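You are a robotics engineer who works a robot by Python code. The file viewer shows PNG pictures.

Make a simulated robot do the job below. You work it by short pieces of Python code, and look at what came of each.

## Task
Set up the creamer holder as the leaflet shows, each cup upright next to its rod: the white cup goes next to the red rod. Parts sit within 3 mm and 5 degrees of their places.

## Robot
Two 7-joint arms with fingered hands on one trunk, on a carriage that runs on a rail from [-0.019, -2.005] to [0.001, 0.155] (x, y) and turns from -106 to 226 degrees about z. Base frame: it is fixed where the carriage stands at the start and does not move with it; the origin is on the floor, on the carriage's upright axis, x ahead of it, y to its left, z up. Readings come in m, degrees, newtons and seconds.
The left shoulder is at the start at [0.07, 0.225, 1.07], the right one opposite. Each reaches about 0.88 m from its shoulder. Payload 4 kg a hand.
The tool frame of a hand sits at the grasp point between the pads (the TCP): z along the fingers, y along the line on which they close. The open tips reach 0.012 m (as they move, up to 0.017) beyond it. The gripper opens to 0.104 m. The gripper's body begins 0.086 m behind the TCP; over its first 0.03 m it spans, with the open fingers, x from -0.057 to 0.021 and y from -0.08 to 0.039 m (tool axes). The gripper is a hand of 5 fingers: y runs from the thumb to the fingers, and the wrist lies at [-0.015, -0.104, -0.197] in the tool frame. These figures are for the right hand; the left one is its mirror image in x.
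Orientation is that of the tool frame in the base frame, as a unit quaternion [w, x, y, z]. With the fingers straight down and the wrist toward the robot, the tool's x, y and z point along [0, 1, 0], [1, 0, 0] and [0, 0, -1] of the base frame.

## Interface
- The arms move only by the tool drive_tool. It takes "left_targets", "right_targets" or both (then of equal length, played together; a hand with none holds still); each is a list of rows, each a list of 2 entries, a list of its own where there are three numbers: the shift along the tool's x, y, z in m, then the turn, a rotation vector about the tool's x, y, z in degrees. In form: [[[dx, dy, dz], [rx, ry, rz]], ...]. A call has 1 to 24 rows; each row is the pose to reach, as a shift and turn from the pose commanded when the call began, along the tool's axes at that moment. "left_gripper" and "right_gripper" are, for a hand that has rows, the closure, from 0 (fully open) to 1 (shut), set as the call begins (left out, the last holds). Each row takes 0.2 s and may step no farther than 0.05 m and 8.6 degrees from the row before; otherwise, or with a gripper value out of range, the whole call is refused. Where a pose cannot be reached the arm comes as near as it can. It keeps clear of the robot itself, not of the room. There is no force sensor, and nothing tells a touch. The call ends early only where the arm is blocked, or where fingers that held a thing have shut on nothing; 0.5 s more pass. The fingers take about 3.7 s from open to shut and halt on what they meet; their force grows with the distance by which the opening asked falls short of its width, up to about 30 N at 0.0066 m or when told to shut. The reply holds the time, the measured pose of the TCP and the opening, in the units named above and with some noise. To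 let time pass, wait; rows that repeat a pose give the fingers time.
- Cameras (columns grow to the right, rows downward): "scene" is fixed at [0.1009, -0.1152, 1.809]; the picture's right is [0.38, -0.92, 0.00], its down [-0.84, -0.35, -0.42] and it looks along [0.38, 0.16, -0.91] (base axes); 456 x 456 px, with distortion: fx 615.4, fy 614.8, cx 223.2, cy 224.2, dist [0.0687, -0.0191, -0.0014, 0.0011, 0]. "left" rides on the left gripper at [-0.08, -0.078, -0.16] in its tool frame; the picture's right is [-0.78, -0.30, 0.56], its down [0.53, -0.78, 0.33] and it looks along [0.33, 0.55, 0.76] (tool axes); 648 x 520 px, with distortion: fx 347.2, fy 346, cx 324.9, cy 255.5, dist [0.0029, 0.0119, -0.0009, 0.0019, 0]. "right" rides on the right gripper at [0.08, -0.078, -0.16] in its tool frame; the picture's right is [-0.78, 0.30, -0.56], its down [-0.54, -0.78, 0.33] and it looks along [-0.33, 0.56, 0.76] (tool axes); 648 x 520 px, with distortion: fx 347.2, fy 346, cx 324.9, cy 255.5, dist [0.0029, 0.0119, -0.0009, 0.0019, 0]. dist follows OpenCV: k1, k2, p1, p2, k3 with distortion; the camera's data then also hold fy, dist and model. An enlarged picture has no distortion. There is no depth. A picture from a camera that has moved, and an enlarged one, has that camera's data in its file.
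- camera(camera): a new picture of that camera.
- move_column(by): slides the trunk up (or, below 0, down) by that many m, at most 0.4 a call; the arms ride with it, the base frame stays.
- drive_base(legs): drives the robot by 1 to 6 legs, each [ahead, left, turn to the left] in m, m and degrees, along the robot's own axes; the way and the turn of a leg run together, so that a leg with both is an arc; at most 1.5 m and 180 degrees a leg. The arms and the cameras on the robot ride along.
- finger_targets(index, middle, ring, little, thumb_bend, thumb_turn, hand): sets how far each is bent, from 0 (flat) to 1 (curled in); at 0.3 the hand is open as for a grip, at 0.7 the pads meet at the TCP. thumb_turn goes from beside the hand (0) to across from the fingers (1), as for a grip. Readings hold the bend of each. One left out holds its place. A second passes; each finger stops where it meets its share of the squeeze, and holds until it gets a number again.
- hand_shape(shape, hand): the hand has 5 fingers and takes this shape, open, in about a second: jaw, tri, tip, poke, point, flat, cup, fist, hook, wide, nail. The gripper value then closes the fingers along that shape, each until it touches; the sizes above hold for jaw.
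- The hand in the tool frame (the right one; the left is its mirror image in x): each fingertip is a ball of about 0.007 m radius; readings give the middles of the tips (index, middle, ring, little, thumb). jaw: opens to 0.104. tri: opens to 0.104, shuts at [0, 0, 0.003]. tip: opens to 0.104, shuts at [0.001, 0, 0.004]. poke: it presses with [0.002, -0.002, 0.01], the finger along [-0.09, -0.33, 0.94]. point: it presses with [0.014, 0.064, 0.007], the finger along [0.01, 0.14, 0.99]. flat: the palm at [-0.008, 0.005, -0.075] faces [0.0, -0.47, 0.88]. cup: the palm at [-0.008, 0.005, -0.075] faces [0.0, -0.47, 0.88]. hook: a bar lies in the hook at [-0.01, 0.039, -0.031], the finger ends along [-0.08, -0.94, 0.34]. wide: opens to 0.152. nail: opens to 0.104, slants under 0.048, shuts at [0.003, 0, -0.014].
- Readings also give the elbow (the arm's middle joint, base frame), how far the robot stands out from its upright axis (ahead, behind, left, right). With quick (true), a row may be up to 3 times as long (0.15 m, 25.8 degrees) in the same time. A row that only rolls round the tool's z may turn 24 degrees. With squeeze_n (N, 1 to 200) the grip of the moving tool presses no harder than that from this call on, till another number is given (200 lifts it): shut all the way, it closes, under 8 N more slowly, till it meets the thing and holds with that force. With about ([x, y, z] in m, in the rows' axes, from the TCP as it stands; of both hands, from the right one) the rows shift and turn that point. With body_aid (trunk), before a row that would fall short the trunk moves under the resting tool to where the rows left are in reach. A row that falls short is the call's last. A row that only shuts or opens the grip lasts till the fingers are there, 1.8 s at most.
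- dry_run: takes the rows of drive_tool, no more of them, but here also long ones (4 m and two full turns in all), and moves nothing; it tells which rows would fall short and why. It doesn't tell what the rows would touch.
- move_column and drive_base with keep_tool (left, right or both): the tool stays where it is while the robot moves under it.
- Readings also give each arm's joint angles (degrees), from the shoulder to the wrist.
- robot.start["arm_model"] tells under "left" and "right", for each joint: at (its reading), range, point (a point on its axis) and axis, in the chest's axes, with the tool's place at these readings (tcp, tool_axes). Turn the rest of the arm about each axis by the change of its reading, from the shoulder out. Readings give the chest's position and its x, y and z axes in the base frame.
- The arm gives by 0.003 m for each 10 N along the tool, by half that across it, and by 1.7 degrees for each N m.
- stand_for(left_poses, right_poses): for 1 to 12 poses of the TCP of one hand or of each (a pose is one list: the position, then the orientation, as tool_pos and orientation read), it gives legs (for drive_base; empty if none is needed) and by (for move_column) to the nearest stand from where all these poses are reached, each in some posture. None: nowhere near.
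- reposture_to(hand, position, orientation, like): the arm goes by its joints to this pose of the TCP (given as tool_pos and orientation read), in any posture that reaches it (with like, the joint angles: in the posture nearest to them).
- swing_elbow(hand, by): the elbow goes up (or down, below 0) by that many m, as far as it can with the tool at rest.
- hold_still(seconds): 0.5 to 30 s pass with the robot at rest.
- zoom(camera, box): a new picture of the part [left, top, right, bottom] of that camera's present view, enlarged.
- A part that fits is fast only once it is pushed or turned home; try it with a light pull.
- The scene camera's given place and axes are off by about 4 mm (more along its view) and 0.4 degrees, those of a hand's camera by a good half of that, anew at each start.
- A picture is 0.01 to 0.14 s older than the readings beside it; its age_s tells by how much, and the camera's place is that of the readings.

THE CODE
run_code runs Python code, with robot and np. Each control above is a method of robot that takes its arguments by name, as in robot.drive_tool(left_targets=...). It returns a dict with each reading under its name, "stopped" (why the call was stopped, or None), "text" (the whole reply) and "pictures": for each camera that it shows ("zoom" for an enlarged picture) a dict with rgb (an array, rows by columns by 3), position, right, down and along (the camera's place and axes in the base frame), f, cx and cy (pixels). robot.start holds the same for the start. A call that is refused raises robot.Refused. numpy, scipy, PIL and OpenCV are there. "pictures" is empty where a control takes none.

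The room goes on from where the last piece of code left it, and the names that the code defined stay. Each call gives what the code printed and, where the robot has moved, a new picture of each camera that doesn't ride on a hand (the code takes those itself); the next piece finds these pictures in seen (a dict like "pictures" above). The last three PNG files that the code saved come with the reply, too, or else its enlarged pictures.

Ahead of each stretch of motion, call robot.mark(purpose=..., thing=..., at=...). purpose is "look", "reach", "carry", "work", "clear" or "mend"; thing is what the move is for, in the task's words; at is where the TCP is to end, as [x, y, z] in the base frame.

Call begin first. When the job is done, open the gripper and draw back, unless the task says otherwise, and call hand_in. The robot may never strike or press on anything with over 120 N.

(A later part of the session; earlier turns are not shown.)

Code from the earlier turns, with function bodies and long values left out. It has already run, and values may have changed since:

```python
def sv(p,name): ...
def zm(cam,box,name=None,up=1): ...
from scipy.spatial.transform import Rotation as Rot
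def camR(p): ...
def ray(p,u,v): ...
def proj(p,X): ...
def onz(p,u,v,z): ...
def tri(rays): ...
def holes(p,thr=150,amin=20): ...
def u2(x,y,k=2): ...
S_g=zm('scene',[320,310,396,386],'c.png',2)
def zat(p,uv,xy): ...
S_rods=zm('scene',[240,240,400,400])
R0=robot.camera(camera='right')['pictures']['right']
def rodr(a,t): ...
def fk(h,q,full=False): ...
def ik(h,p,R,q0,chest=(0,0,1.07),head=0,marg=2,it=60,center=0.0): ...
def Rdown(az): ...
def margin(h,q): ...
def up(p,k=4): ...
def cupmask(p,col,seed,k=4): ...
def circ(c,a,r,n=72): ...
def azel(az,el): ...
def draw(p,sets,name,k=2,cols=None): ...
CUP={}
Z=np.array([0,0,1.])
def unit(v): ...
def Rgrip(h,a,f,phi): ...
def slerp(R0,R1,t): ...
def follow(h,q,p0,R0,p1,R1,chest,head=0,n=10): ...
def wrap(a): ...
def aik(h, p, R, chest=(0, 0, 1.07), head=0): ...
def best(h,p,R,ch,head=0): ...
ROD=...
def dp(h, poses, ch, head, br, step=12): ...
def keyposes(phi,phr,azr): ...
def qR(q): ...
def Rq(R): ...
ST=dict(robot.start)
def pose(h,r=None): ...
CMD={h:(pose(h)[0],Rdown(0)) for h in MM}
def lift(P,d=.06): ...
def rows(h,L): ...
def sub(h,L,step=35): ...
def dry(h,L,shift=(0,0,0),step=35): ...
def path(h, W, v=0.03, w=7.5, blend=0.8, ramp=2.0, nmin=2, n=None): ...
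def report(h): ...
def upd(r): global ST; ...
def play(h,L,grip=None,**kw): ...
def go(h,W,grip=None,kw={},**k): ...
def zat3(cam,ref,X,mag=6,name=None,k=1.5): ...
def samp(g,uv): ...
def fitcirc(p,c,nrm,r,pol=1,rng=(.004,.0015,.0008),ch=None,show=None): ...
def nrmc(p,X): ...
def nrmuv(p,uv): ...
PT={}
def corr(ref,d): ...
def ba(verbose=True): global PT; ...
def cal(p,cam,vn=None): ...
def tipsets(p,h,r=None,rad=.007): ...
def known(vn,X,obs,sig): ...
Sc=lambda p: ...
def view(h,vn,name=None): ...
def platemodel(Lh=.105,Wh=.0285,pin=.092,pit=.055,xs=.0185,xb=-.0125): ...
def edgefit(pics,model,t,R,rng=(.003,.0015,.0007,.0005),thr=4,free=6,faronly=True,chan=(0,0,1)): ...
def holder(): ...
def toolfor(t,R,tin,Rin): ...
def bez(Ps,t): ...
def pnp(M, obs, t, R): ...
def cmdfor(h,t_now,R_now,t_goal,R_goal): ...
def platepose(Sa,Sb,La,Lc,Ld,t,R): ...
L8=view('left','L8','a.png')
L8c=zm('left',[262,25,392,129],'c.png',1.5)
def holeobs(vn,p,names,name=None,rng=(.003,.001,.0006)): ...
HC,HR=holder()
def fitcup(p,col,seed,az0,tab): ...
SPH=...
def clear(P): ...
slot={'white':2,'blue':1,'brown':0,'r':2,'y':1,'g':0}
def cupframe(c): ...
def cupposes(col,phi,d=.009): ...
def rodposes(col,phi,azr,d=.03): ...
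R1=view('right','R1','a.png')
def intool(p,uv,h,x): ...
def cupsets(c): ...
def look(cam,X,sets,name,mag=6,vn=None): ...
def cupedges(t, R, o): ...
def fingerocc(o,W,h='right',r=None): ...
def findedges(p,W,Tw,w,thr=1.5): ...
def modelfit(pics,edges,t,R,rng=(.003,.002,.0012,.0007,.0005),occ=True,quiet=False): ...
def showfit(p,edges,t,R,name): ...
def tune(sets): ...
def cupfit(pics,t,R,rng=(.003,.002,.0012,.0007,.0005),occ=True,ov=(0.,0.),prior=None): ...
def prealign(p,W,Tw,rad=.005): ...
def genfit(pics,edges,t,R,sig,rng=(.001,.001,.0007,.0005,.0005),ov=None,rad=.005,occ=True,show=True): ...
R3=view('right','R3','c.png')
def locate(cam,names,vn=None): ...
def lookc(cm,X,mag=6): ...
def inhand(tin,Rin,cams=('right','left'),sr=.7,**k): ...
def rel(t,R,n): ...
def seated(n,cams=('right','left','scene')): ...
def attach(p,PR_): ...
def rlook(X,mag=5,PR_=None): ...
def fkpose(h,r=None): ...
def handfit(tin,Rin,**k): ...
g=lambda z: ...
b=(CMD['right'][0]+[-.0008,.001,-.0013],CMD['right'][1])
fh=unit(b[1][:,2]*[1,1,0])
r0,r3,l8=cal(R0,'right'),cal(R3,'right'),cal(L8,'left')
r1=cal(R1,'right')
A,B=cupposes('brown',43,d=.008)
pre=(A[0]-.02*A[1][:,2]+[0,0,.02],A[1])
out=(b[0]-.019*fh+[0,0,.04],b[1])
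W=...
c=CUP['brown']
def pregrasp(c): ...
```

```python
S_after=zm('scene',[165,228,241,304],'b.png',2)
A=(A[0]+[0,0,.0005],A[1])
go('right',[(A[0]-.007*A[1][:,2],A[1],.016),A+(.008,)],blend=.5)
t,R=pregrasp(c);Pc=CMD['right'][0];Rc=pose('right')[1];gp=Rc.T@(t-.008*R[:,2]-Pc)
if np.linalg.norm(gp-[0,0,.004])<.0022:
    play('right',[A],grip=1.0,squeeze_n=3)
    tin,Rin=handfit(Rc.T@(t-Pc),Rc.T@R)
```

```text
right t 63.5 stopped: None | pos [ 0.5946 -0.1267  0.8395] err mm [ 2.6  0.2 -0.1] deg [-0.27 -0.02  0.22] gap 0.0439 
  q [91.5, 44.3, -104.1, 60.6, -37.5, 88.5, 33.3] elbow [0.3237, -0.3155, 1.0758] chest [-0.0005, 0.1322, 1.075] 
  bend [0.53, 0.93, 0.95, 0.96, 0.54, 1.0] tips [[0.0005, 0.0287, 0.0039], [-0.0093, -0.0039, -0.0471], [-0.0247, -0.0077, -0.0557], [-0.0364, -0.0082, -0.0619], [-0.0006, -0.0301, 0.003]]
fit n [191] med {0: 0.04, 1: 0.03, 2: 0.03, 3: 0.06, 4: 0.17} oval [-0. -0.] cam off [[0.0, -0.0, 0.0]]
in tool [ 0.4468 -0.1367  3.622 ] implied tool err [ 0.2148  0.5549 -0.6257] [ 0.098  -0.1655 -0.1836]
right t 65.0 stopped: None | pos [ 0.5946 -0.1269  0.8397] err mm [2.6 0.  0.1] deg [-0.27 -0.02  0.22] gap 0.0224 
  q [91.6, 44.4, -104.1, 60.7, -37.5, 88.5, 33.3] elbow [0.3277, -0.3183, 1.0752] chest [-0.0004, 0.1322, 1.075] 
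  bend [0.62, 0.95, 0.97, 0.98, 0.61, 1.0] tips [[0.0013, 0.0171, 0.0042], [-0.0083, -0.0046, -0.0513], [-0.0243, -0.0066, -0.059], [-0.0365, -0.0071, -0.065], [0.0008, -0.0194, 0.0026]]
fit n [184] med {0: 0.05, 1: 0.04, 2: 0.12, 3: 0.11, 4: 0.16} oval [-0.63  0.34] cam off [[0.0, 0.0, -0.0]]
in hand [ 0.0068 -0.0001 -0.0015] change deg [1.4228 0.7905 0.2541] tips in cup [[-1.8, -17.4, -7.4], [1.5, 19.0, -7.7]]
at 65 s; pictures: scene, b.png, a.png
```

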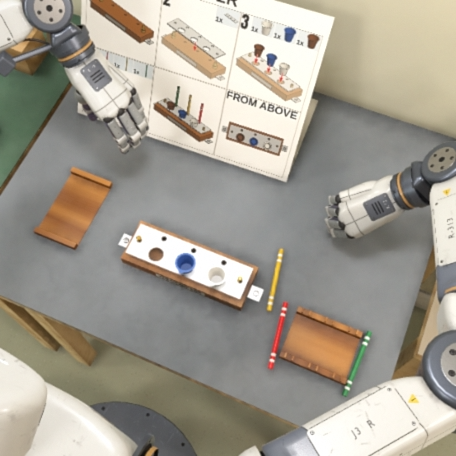

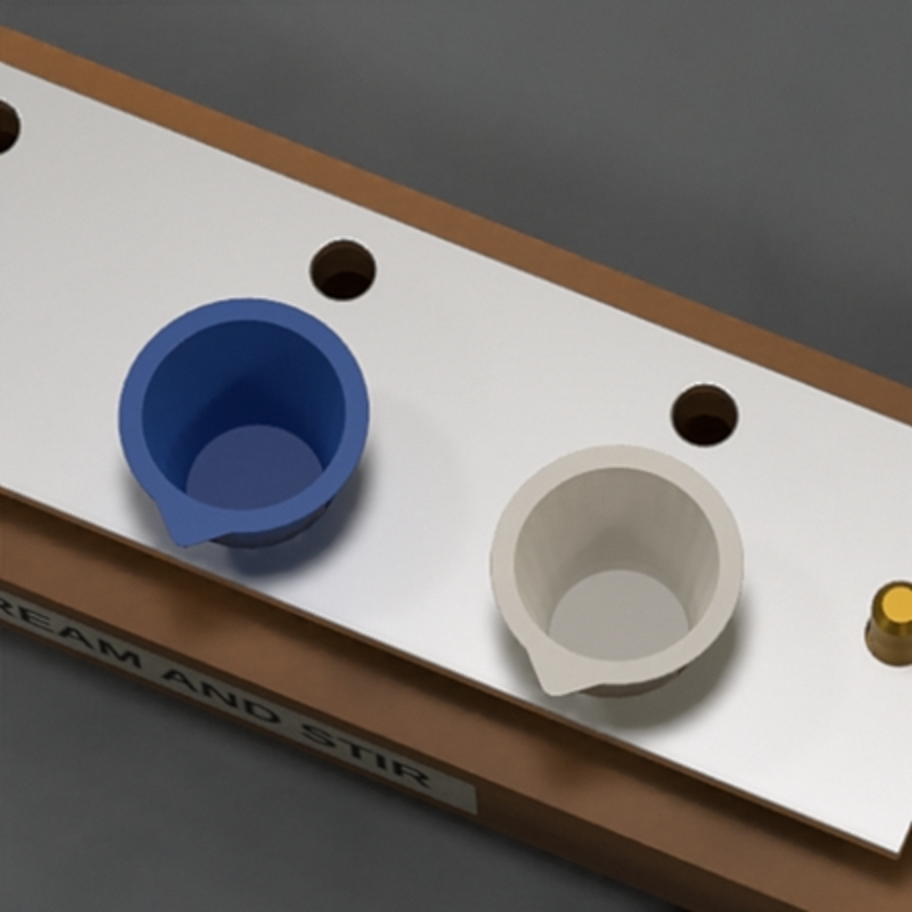

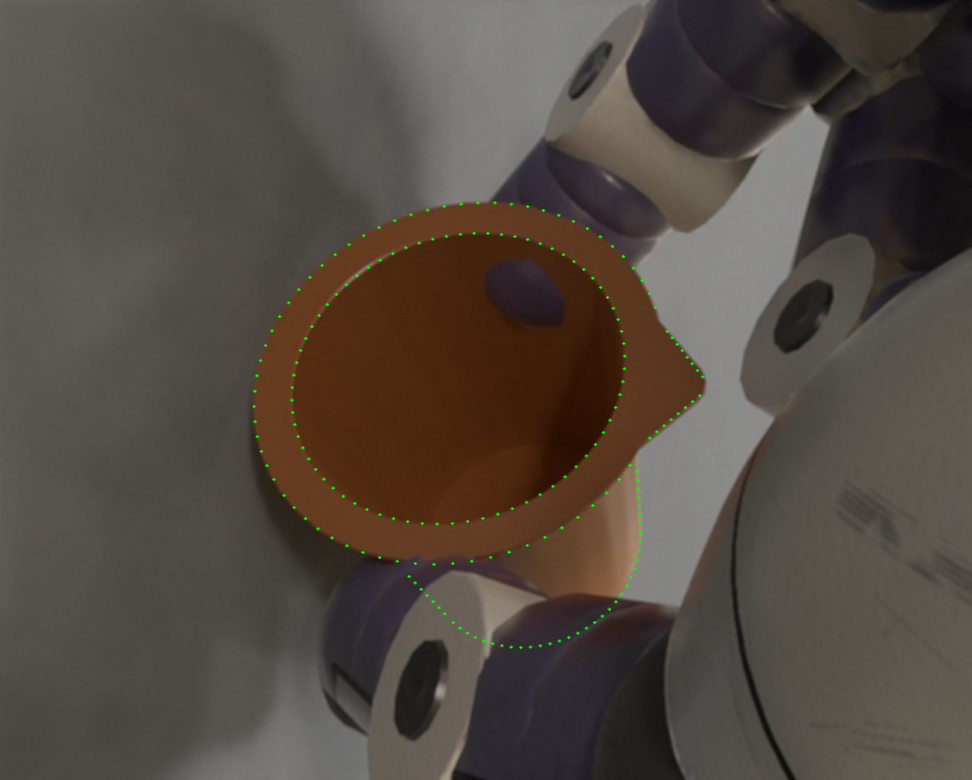

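```python
B=toolfor(PT['c0']+[0,0,.018],HR,tin,Rin);hov=lift(B,.025);A0=CMD['right']
W=[lift(A0,.012)+(.014,),(A0[0]+[-.015,.015,.055],slerp(A0[1],B[1],.12)),(np.array([.47,.05,.935]),slerp(A0[1],B[1],.65)),(hov[0]+[.003,0,.02],B[1]),hov+(.014,)]
s=dry('right',[w[:2] for w in W]+[B]);print(s);L=path('right',W,w=8.3,blend=.7);print(len(L),min(min(v[0] for v in clear(P).values()) for P in L))
assert 'every row' in s
robot.mark(purpose='carry',thing='brown cup',at=B[0].tolist())
play('right',L)
locate('right',['s0','s1','s2']);locate('left',['s0','c0','s1','s2'],'L9')
t,R,tin,Rin=inhand(tin,Rin,('right','left'),sr=.2,ov=(-.8,0));rel(t,R,'c0')
sv(robot.camera(camera='right')['pictures']['right'],'c.png')
```

```text
[8 rows] every row is in reach
22 38
right t 69.7 stopped: None | pos [0.4017 0.1358 0.8883] err mm [-0.1 -0.5 -3. ] deg [-0.09  0.14  0.06] gap 0.0202 
  q [111.0, -16.5, -113.6, 109.9, -85.4, 114.6, 53.5] elbow [0.3734, 0.0209, 1.1809] chest [-0.0005, 0.1323, 1.0754] 
  bend [0.61, 0.97, 0.99, 1.0, 0.62, 1.0] tips [[-0.0005, 0.0171, 0.0047], [-0.0079, -0.0038, -0.0523], [-0.0248, -0.0062, -0.0612], [-0.0369, -0.0068, -0.0666], [0.0013, -0.0192, 0.0025]]
   right s0 [-0.14  0.06  0.  ] 4.57 0.02 72 True
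   right s1 [-0.02  0.1   0.  ] 4.54 0.02 72 True
   right s2 [0.03 0.21 0.  ] 4.5 0.04 72 True
  locate right [-0.07 -0.09 -0.23  0.    0.02  0.03]
   left s0 [0.01 0.21 0.  ] 4.6 0.07 72 True
   left c0 [ 0.03 -0.01  0.  ] 12.71 0.03 42 False
   left s1 [0.06 0.08 0.  ] 4.63 0.07 72 True
   left s2 [-0.02  0.    0.  ] 4.61 0.08 72 True
  locate left [-0.11 -0.18  0.21 -0.01  0.01 -0.  ]
fit n [185, 201] med {0: 0.07, 1: 0.05, 2: 0.17, 3: 0.1, 4: 0.1} oval [-0.92  0.17] cam off [[-0.1, -0.2, -0.2], [0.0, 0.1, 0.1]]
in hand [ 0.0078 -0.0001 -0.0025] change deg [ 0.9353  0.7268 -1.6649] tips in cup [[-1.8, -17.5, -10.3], [1.5, 18.7, -9.0]]
rim rel hole [-0.14 -0.5  41.48] bottom [-0.58 -0.05 11.49] deg [ 0.9  0.8 -1.6]
at 70 s; pictures: scene, a.png, b.png, c.png
```

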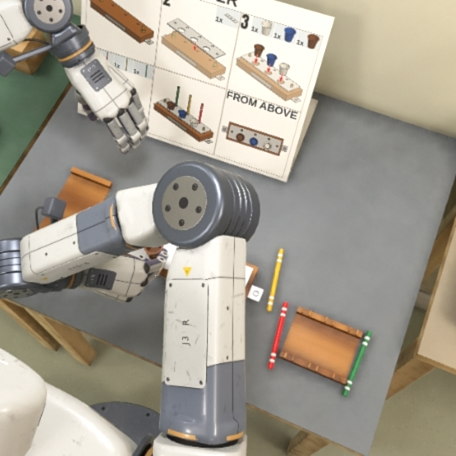

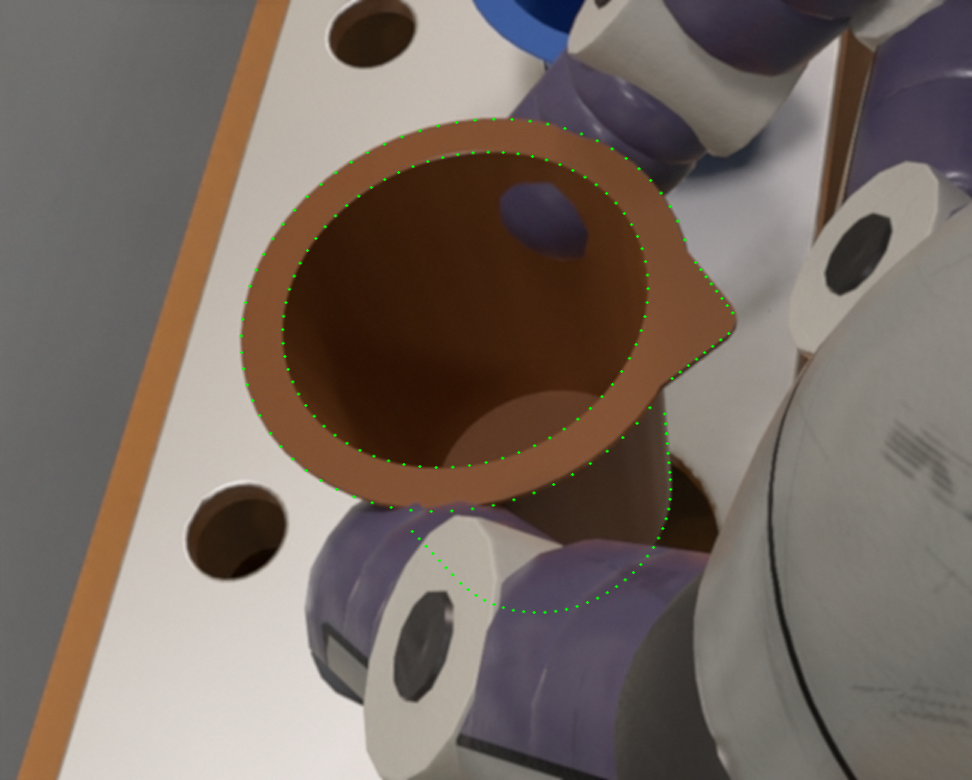

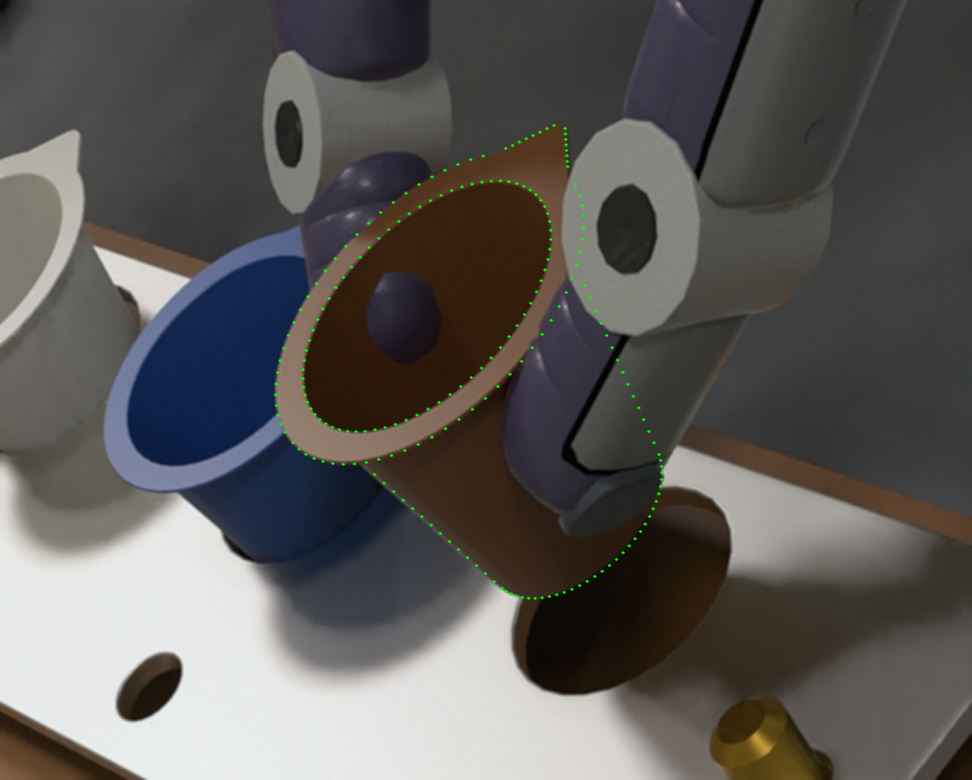

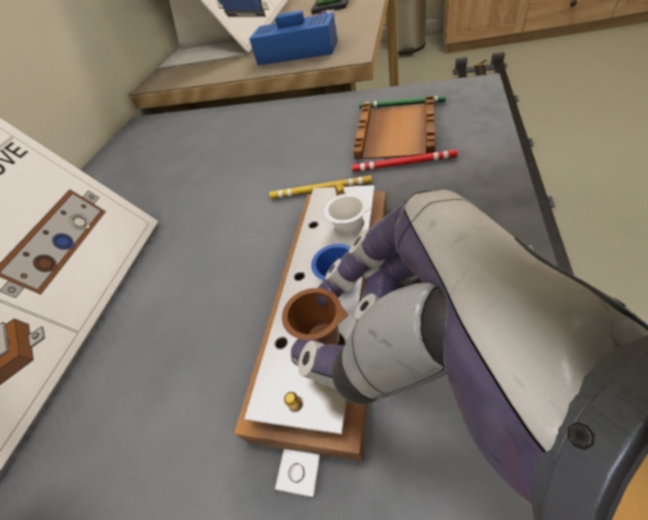

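```python
R6a=zm('right',[345,85,465,181],'d.png',1.5);R6a=cal(R6a,'right','nowright');R6b=cal(zm('right',[262,140,382,236]),'right','nowright')
g=lambda z:cmdfor('right',t,R,PT['c0']+[-.0002,.0002,z],HR)
L=[g(z) for z in (.038,.033,.028,.024,.0205,.0185)]
s=dry('right',L);print(s);assert 'every row' in s
play('right',L)
locate('right',['s0','s1','s2']);locate('left',['s0','s1','s2'],'L9')
t,R,tin,Rin=inhand(tin,Rin,('right','left'),sr=.1,ov=(-.8,0));rel(t,R,'c0')
look('right',PT['c0']+[0,.02,.01],[],'c.png',4)
```

```text
[6 rows] every row is in reach
right t 71.2 stopped: None | pos [0.4037 0.1361 0.8661] err mm [ 2.  -0.7 -2.1] deg [0.11 0.23 0.09] gap 0.0202 
  q [108.0, -17.8, -116.3, 109.7, -88.6, 114.4, 54.7] elbow [0.376, 0.0267, 1.1652] chest [0.0003, 0.1323, 1.0737] 
  bend [0.61, 0.97, 0.99, 1.0, 0.62, 1.0] tips [[-0.0005, 0.0171, 0.0047], [-0.0079, -0.0038, -0.0523], [-0.0248, -0.0062, -0.0612], [-0.0369, -0.0068, -0.0666], [0.0013, -0.0192, 0.0025]]
   right s0 [-0.53  0.38  0.  ] 4.54 0.03 72 True
   right s1 [-0.46  0.76  0.  ] 4.5 0.03 72 True
   right s2 [-0.46  1.2   0.  ] 4.47 0.05 72 True
  locate right [-0.21 -0.43 -0.81  0.04  0.    0.02]
   left s0 [-0.02  0.32  0.  ] 4.6 0.06 72 True
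   left s1 [0.04 0.23 0.  ] 4.61 0.08 72 True
   left s2 [-0.04  0.18  0.  ] 4.59 0.09 72 True
  locate left [-0.17 -0.16  0.18 -0.    0.   -0.  ]
fit n [181, 192] med {0: 0.07, 1: 0.05, 2: 0.29, 3: 0.24, 4: 0.1} oval [-0.79  0.11] cam off [[0.0, 0.0, -0.0], [-0.0, -0.0, 0.0]]
in hand [ 0.0068  0.0001 -0.0032] change deg [ 0.1947 -0.5523  0.7866] tips in cup [[-0.9, -17.5, -9.9], [2.9, 18.7, -8.8]]
rim rel hole [ 0.54 -0.09 19.04] bottom [  0.77   0.12 -10.96] deg [ 0.4 -0.5  0.8]
at 71 s; pictures: scene, a.png, b.png, c.png
```

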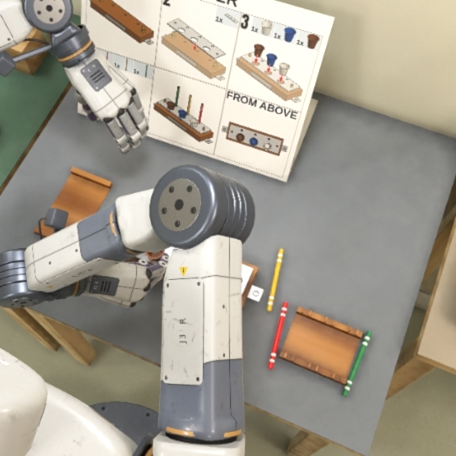

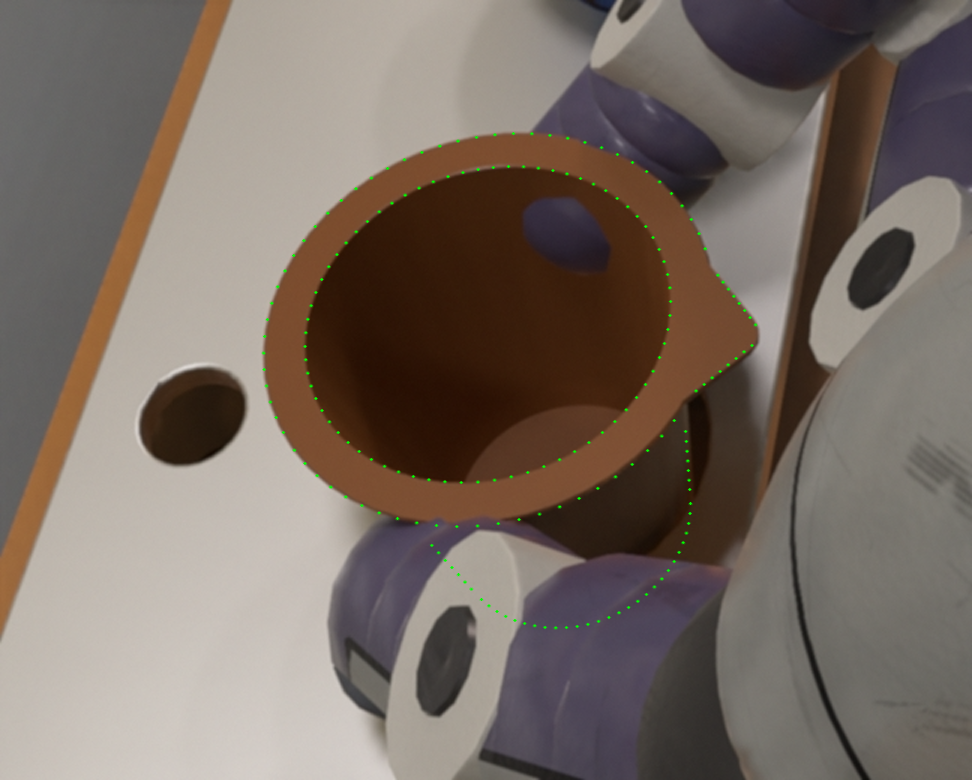

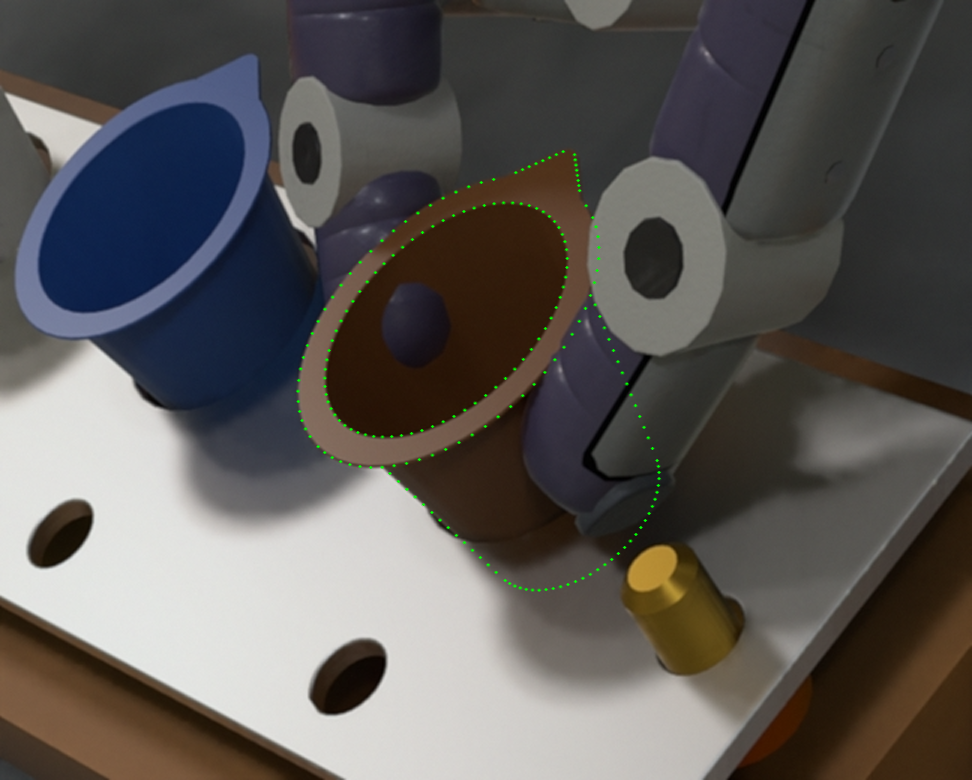

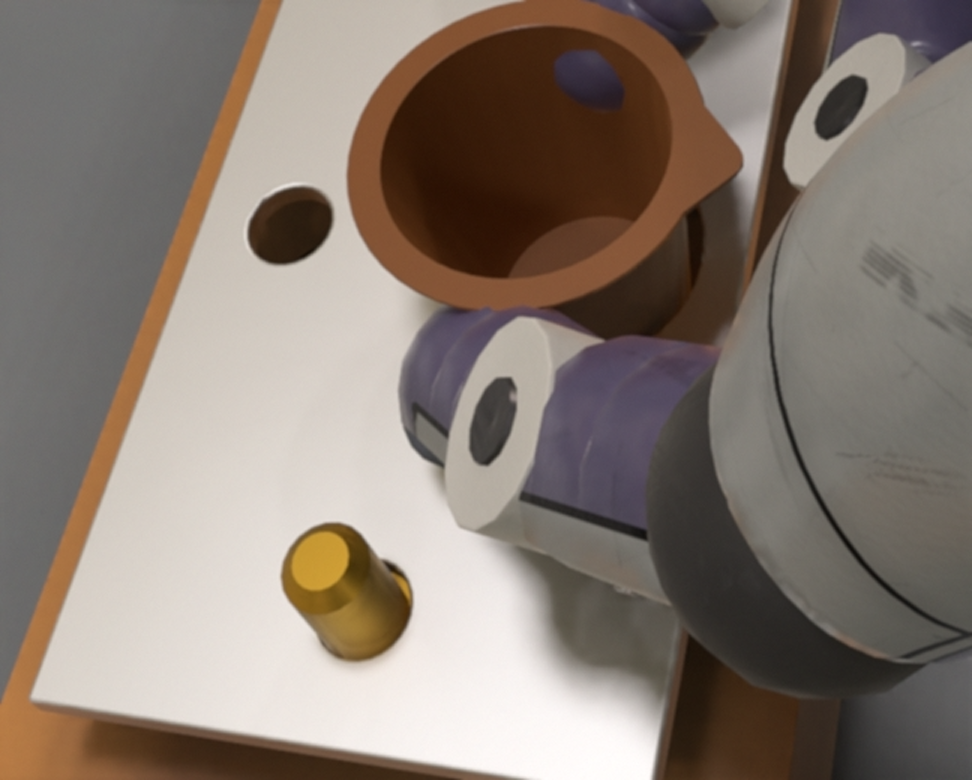

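```python
b=CMD['right'];fh=unit(b[1][:,2]*[1,1,0]);out=(b[0]-.018*fh+[0,0,.055],b[1])
W=[(b[0]-.015*fh+[0,0,.005],b[1],.008),out+(.022,)]
s=dry('right',[w[:2] for w in W]);print(s);assert 'every row' in s
robot.mark(purpose='clear',thing='brown cup',at=out[0].tolist())
play('right',[b],grip=1-.035/.104)
go('right',W,blend=.5,grip=1-.039/.104)
locate('right',['s0','s1','s2']);locate('left',['s0','s1','s2'],'L9')
seated('c2',('left',));seated('c1',('left',));seated('c0',('right','left'))
sv(robot.camera(camera='right')['pictures']['right'],'c.png')
```

```text
[2 rows] every row is in reach
right t 72.6 stopped: None | pos [0.4037 0.1363 0.8662] err mm [ 2.  -0.5 -2. ] deg [0.11 0.23 0.09] gap 0.0335 
  q [108.0, -17.8, -116.3, 109.7, -88.6, 114.4, 54.6] elbow [0.3756, 0.0263, 1.1653] chest [0.0003, 0.1323, 1.0737] 
  bend [0.55, 0.94, 0.96, 0.96, 0.57, 1.0] tips [[0.0007, 0.0248, 0.0029], [-0.0073, -0.0037, -0.0478], [-0.0251, -0.0058, -0.0558], [-0.0375, -0.0075, -0.0619], [-0.0008, -0.0251, 0.0035]]
right t 74.3 stopped: None | pos [0.3838 0.1382 0.9237] err mm [-0.2 -1.4  0.5] deg [-0.21  0.09 -0.05] gap 0.0372 
  q [117.3, -17.5, -110.0, 112.9, -80.1, 115.1, 53.9] elbow [0.3559, 0.0285, 1.2118] chest [0.0003, 0.1323, 1.0741] 
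  bend [0.54, 0.93, 0.95, 0.96, 0.56, 1.0] tips [[0.0002, 0.0277, 0.004], [-0.0087, -0.0037, -0.047], [-0.0252, -0.007, -0.0562], [-0.0375, -0.0075, -0.0619], [-0.0002, -0.0269, 0.0034]]
   right s0 [-0.15 -1.12  0.  ] 4.57 0.03 72 True
   right s1 [ 0.03 -1.05  0.  ] 4.52 0.02 72 True
   right s2 [ 0.05 -0.97  0.  ] 4.49 0.04 72 True
  locate right [-0.24  0.63 -0.84 -0.03  0.01  0.03]
   left s0 [0.01 0.26 0.  ] 4.6 0.06 72 True
   left s1 [0.07 0.15 0.  ] 4.61 0.08 72 True
   left s2 [0.02 0.03 0.  ] 4.63 0.08 72 True
  locate left [-0.15 -0.19  0.24 -0.    0.01  0.  ]
fit n [165] med {0: 0.1, 1: 0.07, 3: 0.04, 4: 0.09} oval [-0.15 -0.08] cam off [[0.0, 0.0, 0.0]]
rim rel hole [ 0.79  1.53 19.19] bottom [  0.84   1.73 -10.81] deg [ 0.4 -0.1 -2.8]
fit n [165] med {0: 0.1, 1: 0.06, 3: 0.05, 4: 0.1} oval [-0.31 -0.13] cam off [[0.0, 0.0, 0.0]]
rim rel hole [ 0.49  1.23 19.06] bottom [  0.58   1.39 -10.94] deg [ 0.3 -0.2 -0.7]
fit n [135, 163] med {0: 0.06, 1: 0.04, 3: 0.1, 4: 0.07} oval [0.23 0.07] cam off [[0.0, 0.0, -0.0], [-0.0, -0.0, 0.0]]
rim rel hole [ 0.46  0.05 17.8 ] bottom [  0.59   0.44 -12.19] deg [ 0.7 -0.3  1. ]
at 74 s; pictures: scene, a.png, b.png, c.png
```

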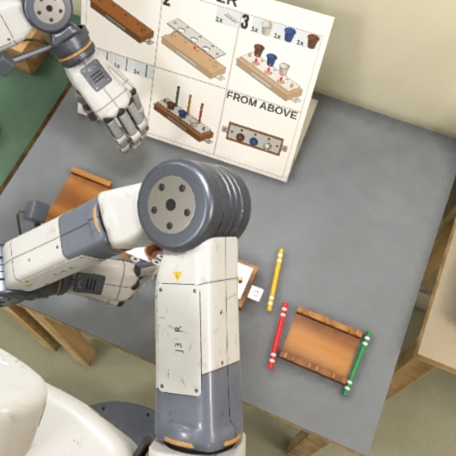

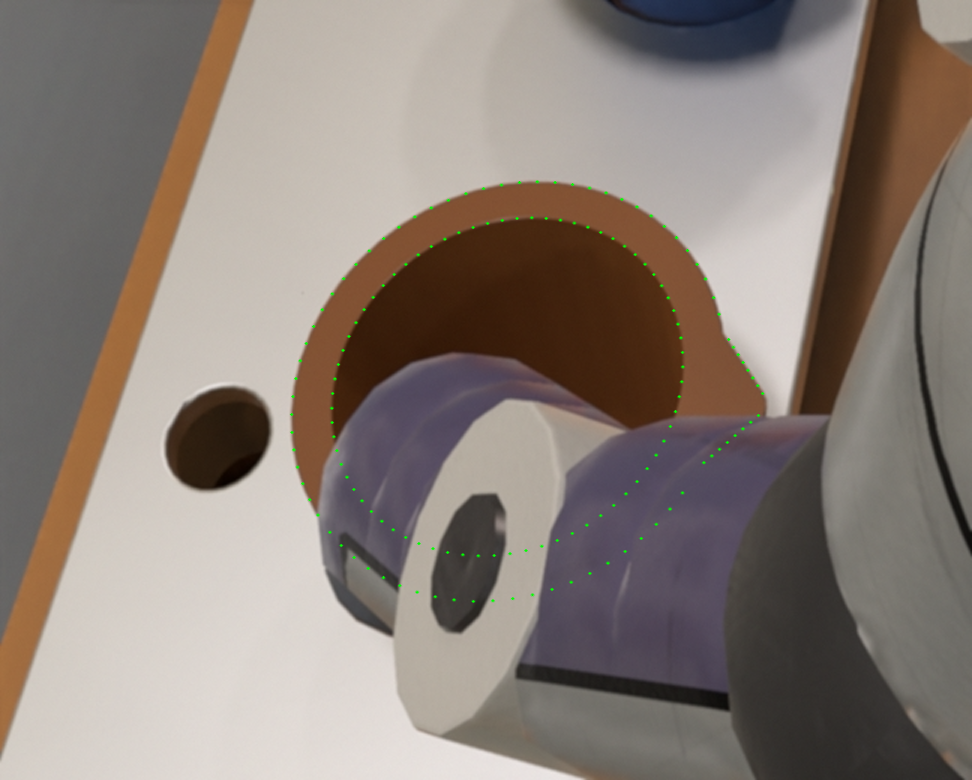

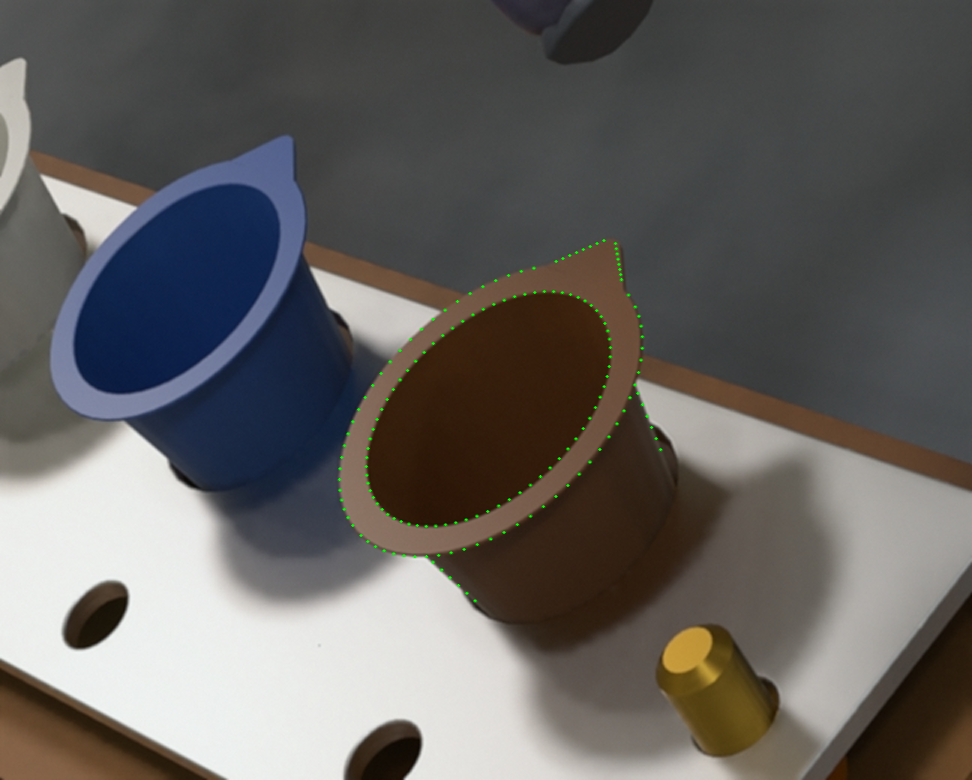

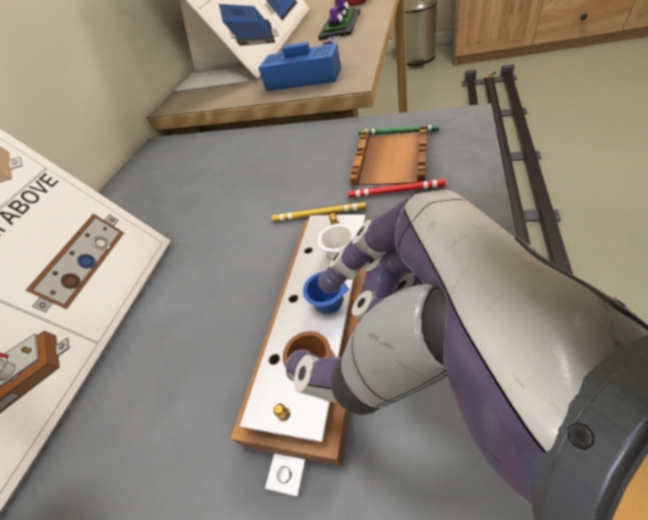

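```python
RP=dict(r=.0039,L=.110)
def rodedges(t,R,o):
    # t = lower end centre, R[:,2] = axis to the upper end
    oc=R.T@(o-t);r,L=RP['r'],RP['L'];a0=np.arctan2(oc[1],oc[0]);da=np.arccos(r/np.hypot(*oc[:2]));P=[];T=[];K=[]
    for s in(-1,1):
        d=np.array([np.cos(a0+s*da),np.sin(a0+s*da),0])
        for z in np.linspace(.002,L-.002,54):P.append(r*d+[0,0,z]);T.append(Z);K.append(0)
    for z,k in((0,1),(L,2)):
        face=(oc[2]<0) if z==0 else (oc[2]>L)
        for a in np.linspace(-1.0,1.0,9):
            a=a0+a+(np.pi if face else 0);d=np.array([np.cos(a),np.sin(a),0]);P.append(r*d+[0,0,z]);T.append([-d[1],d[0],0]);K.append(k)
    for z in RP.get('bands',[]):
      for zz in (z,L-z):
        for a in np.linspace(-.8,.8,5):
            a=a0+a;d=np.array([np.cos(a),np.sin(a),0]);P.append(r*d+[0,0,zz]);T.append([-d[1],d[0],0]);K.append(3)
    return np.array(P,float),np.array(T,float),np.array(K)
def rodframe(a): a=unit(a);u=unit(np.cross([0,1,0.],a));return np.stack([u,np.cross(a,u),a],1)
l8c=cal(L8c,'left','L8');RP['bands']=[.008,.012,.017,.021]
A_,B_=ROD['r'];pr=lookc('right',(A_+B_)/2,5.5)
t,R,off=genfit([pr,l8c,Sc(S_rods)],rodedges,B_+.001*unit(A_-B_),rodframe(A_-B_),[.3,.2,.1],rad=.002);print(t,t+.11*R[:,2])
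for n,a,b in [('far rail L front top',(322,409),(424,582)),('far rail L back top',(335,379),(393,624)),('near rail L front top',(223,664),(730,172)),('near rail L back top',(238,633),(702,220))]:
    print(n,tri([ray(Sc(S_rods),*u2(*a)),ray(l8c,*u2(*b,1.5))]))
print('near rail R',onz(Sc(S_g),*u2(323,820),.8315),onz(Sc(S_g),*u2(301,889),.8315),'floor edge',onz(Sc(S_g),*u2(476,349),.822),onz(Sc(S_g),*u2(320,816),.822))
```

```text
fit n [153, 161, 166] med {0: 0.03, 1: 0.16, 2: 0.1, 3: 0.22} oval [ 0. -0.] cam off [[1.1, 0.2, 0.6], [1.2, -0.4, 0.2], [-0.4, 0.1, -0.1]]
[ 0.3097 -0.106   0.8245] [ 0.4188 -0.0918  0.8249]
far rail L front top (array([ 0.4095, -0.1134,  0.8325]), [0.0006211145643812323, 0.0006211145643811893])
far rail L back top (array([ 0.4185, -0.1135,  0.8329]), [0.00012285212573047387, 0.00012285212573041483])
near rail L front top (array([ 0.33  , -0.1128,  0.8319]), [0.0005190482112424615, 0.000519048211242464])
near rail L back top (array([ 0.339 , -0.1132,  0.8312]), [0.0004815055512109879, 0.00048150555121096193])
near rail R [ 0.3384 -0.2223  0.8315] [ 0.3289 -0.2224  0.8315] floor edge [ 0.4087 -0.223   0.822 ] [ 0.3411 -0.2228  0.822 ]
at 74 s; pictures: a.png, b.png, c.png
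```

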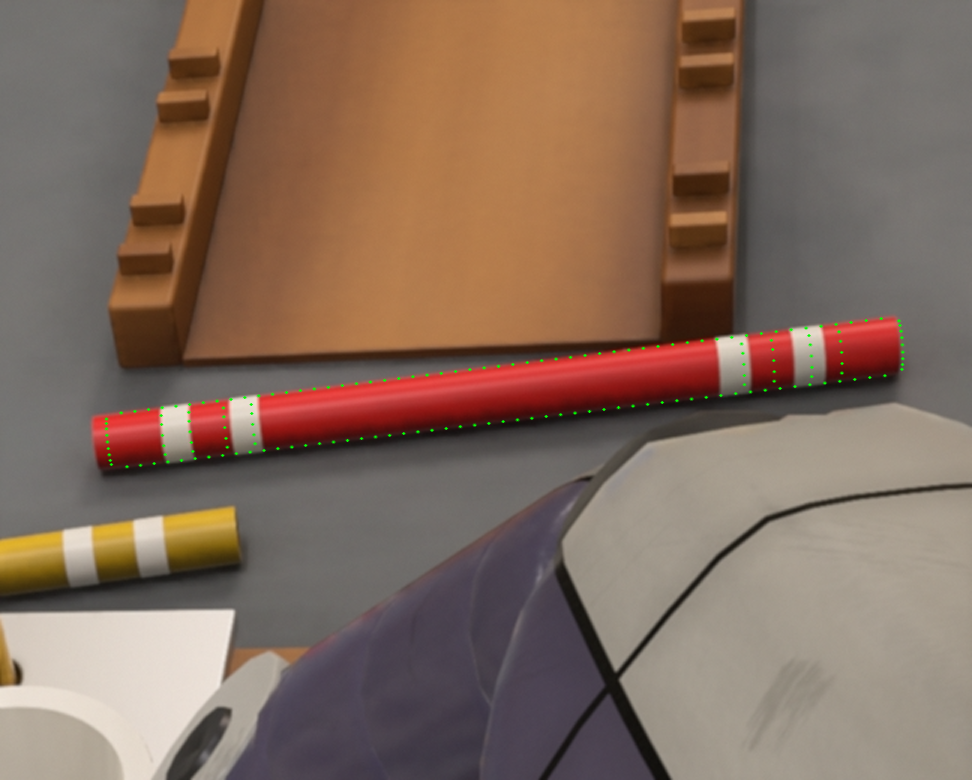

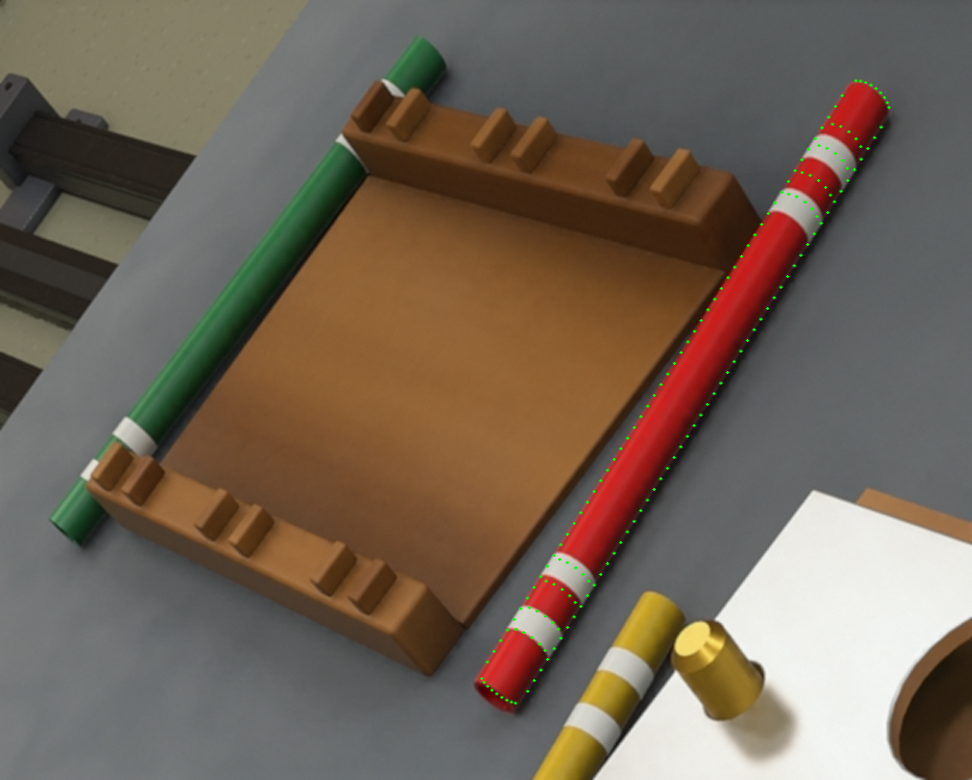

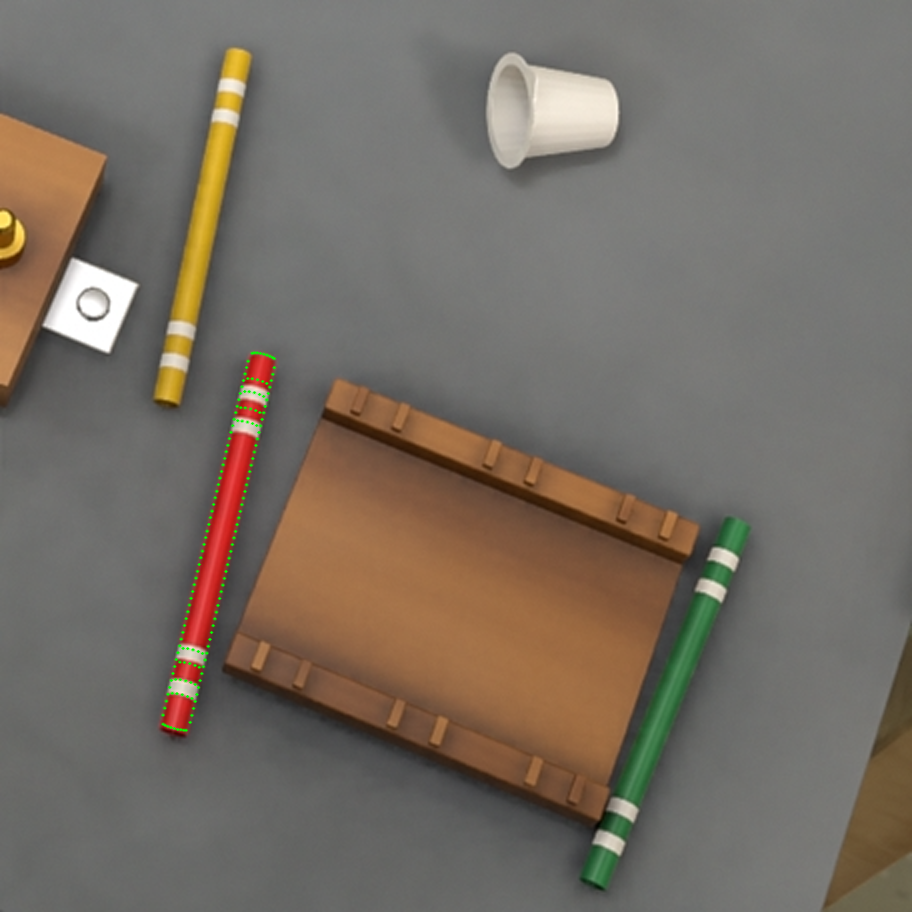

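```python
RP.update(L=.112,bands=[.010,.014,.020,.024])
for n in 'ryg':
    A_,B_=ROD[n];m=(A_+B_)/2;pics=[lookc('right',m,5.5),lookc('left',m,6),Sc(S_rods)]
    t,R,off=genfit(pics,rodedges,B_,rodframe(A_-B_),[.3,.2,.1],rad=.002,show=n=='g');print(n,t,t+.112*R[:,2]);ROD[n]=(t+.112*R[:,2],t)
    P,T,K=rodedges(t,R,pics[0]['position']+off[0]);q={**pics[0],'position':pics[0]['position']+off[0]};W=t+P@R.T;E,nn,ok=findedges(q,W,T@R.T,.0006);d=((E-W)*((P*[1,1,0])@R.T)).sum(1)/RP['r'];print('radius',RP['r']+np.mean([np.median(d[:54][ok[:54]]),np.median(d[54:108][ok[54:108]])]))
def rodpick(h,col,far,phi,d):
    A,B=ROD[col] if far else ROD[col][::-1];a=unit((A-B)*[1,1,0]);R=Rgrip(h,a,-Z,phi);return (A-d*a+.006*R[:,2],R)
def rodplace(h,col,phi,az,d):
    R=Rgrip(h,Z,azel(az,0),phi);return (PT[f's{slot[col]}']+[0,0,.082-d]+.006*R[:,2],R)
ch=np.array(ST['chest position'])
for col in 'ryg':
    for far in (1,0):
        A=rodpick('right',col,far,20,.035);print(col,far,best('right',*A,ch))
        via=[] if far else [(A[0]+[0,.05,.1],Rdown(0))]
        print('   ',dry('right',via+[lift(A),A])[:150])
    for phi in (0,20):
        print(col,'place',phi,' | '.join(f'{az}: '+best('right',*rodplace('right',col,phi,az,.035),ch) for az in (0,30,90,120,150,170)))
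```

```text
fit n [166, 165, 166] med {0: 0.03, 1: 0.07, 2: 0.07, 3: 0.07} oval [0. 0.] cam off [[-0.4, 0.4, -0.3], [0.2, 0.1, 0.1], [-0.0, -0.1, 0.0]]
r [ 0.3084 -0.1062  0.8233] [ 0.4195 -0.0919  0.8235]
radius 0.003939999999999993
fit n [165, 127, 166] med {0: 0.03, 1: 0.14, 2: 0.05, 3: 0.03} oval [-0.  0.] cam off [[-0.5, 0.1, 0.2], [0.2, 0.1, -0.2], [0.0, -0.0, 0.0]]
y [ 0.3958 -0.0707  0.8244] [ 0.5063 -0.0522  0.8244]
radius 0.003950000000000005
fit n [160, 161, 166] med {0: 0.06, 1: 0.06, 2: 0.06, 3: 0.07} oval [-0. -0.] cam off [[-0.9, -0.0, -0.1], [0.1, 0.2, -0.1], [0.1, -0.0, 0.0]]
g [ 0.3139 -0.2269  0.8233] [ 0.4257 -0.2341  0.8233]
radius 0.004144999999999983
r 1  17@123 / 17@123 
    [3 rows] every row is in reach
r 0   6@30  /  6@30  
    [7 rows] right hand would fall short: row 2, 3, 4, 5, 6, 7 (row 2: joint 4 at its end (1 is at the shoulder); short by 0.047 m and 25.0 degrees; anoth
r place 0 0:  19@-6  / 19@-6   | 30:   4@-18 /  4@-18  | 90:  17@-3  / 17@-3   | 120:  32@108 / 37@24   | 150:  25@114 /  8@129  | 170:  19@111 /  4@81  
r place 20 0:   8@6   /  8@6    | 30:  -3@-9  / -3@-9   | 90:  10@-6  / 10@-6   | 120:  25@108 / 30@78   | 150:  25@111 / 21@75   | 170:  28@114 / 20@75  
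y 1  17@126 / 17@126 
    [4 rows] every row is in reach
y 0  20@72  / 20@72  
    [7 rows] right hand would fall short: row 5, 6, 7 (row 5: joint 3, 7 at its end (1 is at the shoulder); short by 0.002 m and 4.0 degrees; another post
y place 0 0:  16@6   / 16@6    | 30:   9@-18 /  9@-18  | 90:  15@-3  / 15@-3   | 120:  35@102 / 21@114  | 150:  26@114 / 10@129  | 170:  23@117 /  7@135 
y place 20 0:   5@141 /  5@141  | 30:   3@-6  /  3@-6   | 90:   9@-3  /  9@-3   | 120:  26@108 / 29@78   | 150:  25@114 / 22@75   | 170:  28@114 / 22@72  
g 1  11@117 / 11@117 
    [3 rows] every row is in reach
g 0  17@45  / 17@45  
    [7 rows] right hand would fall short: row 1, 2, 3, 4, 5, 6, 7 (row 1: joint 4 at its end (1 is at the shoulder); short by 0.003 m and 1.0 degrees; ano
g place 0 0:  -8@141 / -8@141  | 30:  16@-12 / 16@-12  | 90:  16@-3  / 16@-3   | 120:  35@96  / 27@108  | 150:  26@114 / 14@126  | 170:  23@117 /  9@132 
g place 20 0:  -0@135 / -0@135  | 30:  11@3   / 11@3    | 90:   9@-3  /  9@-3   | 120:  29@105 / 29@78   | 150:  26@114 / 23@75   | 170:  27@114 / 22@72
at 74 s; pictures: scene, a.png, b.png, c.png
```

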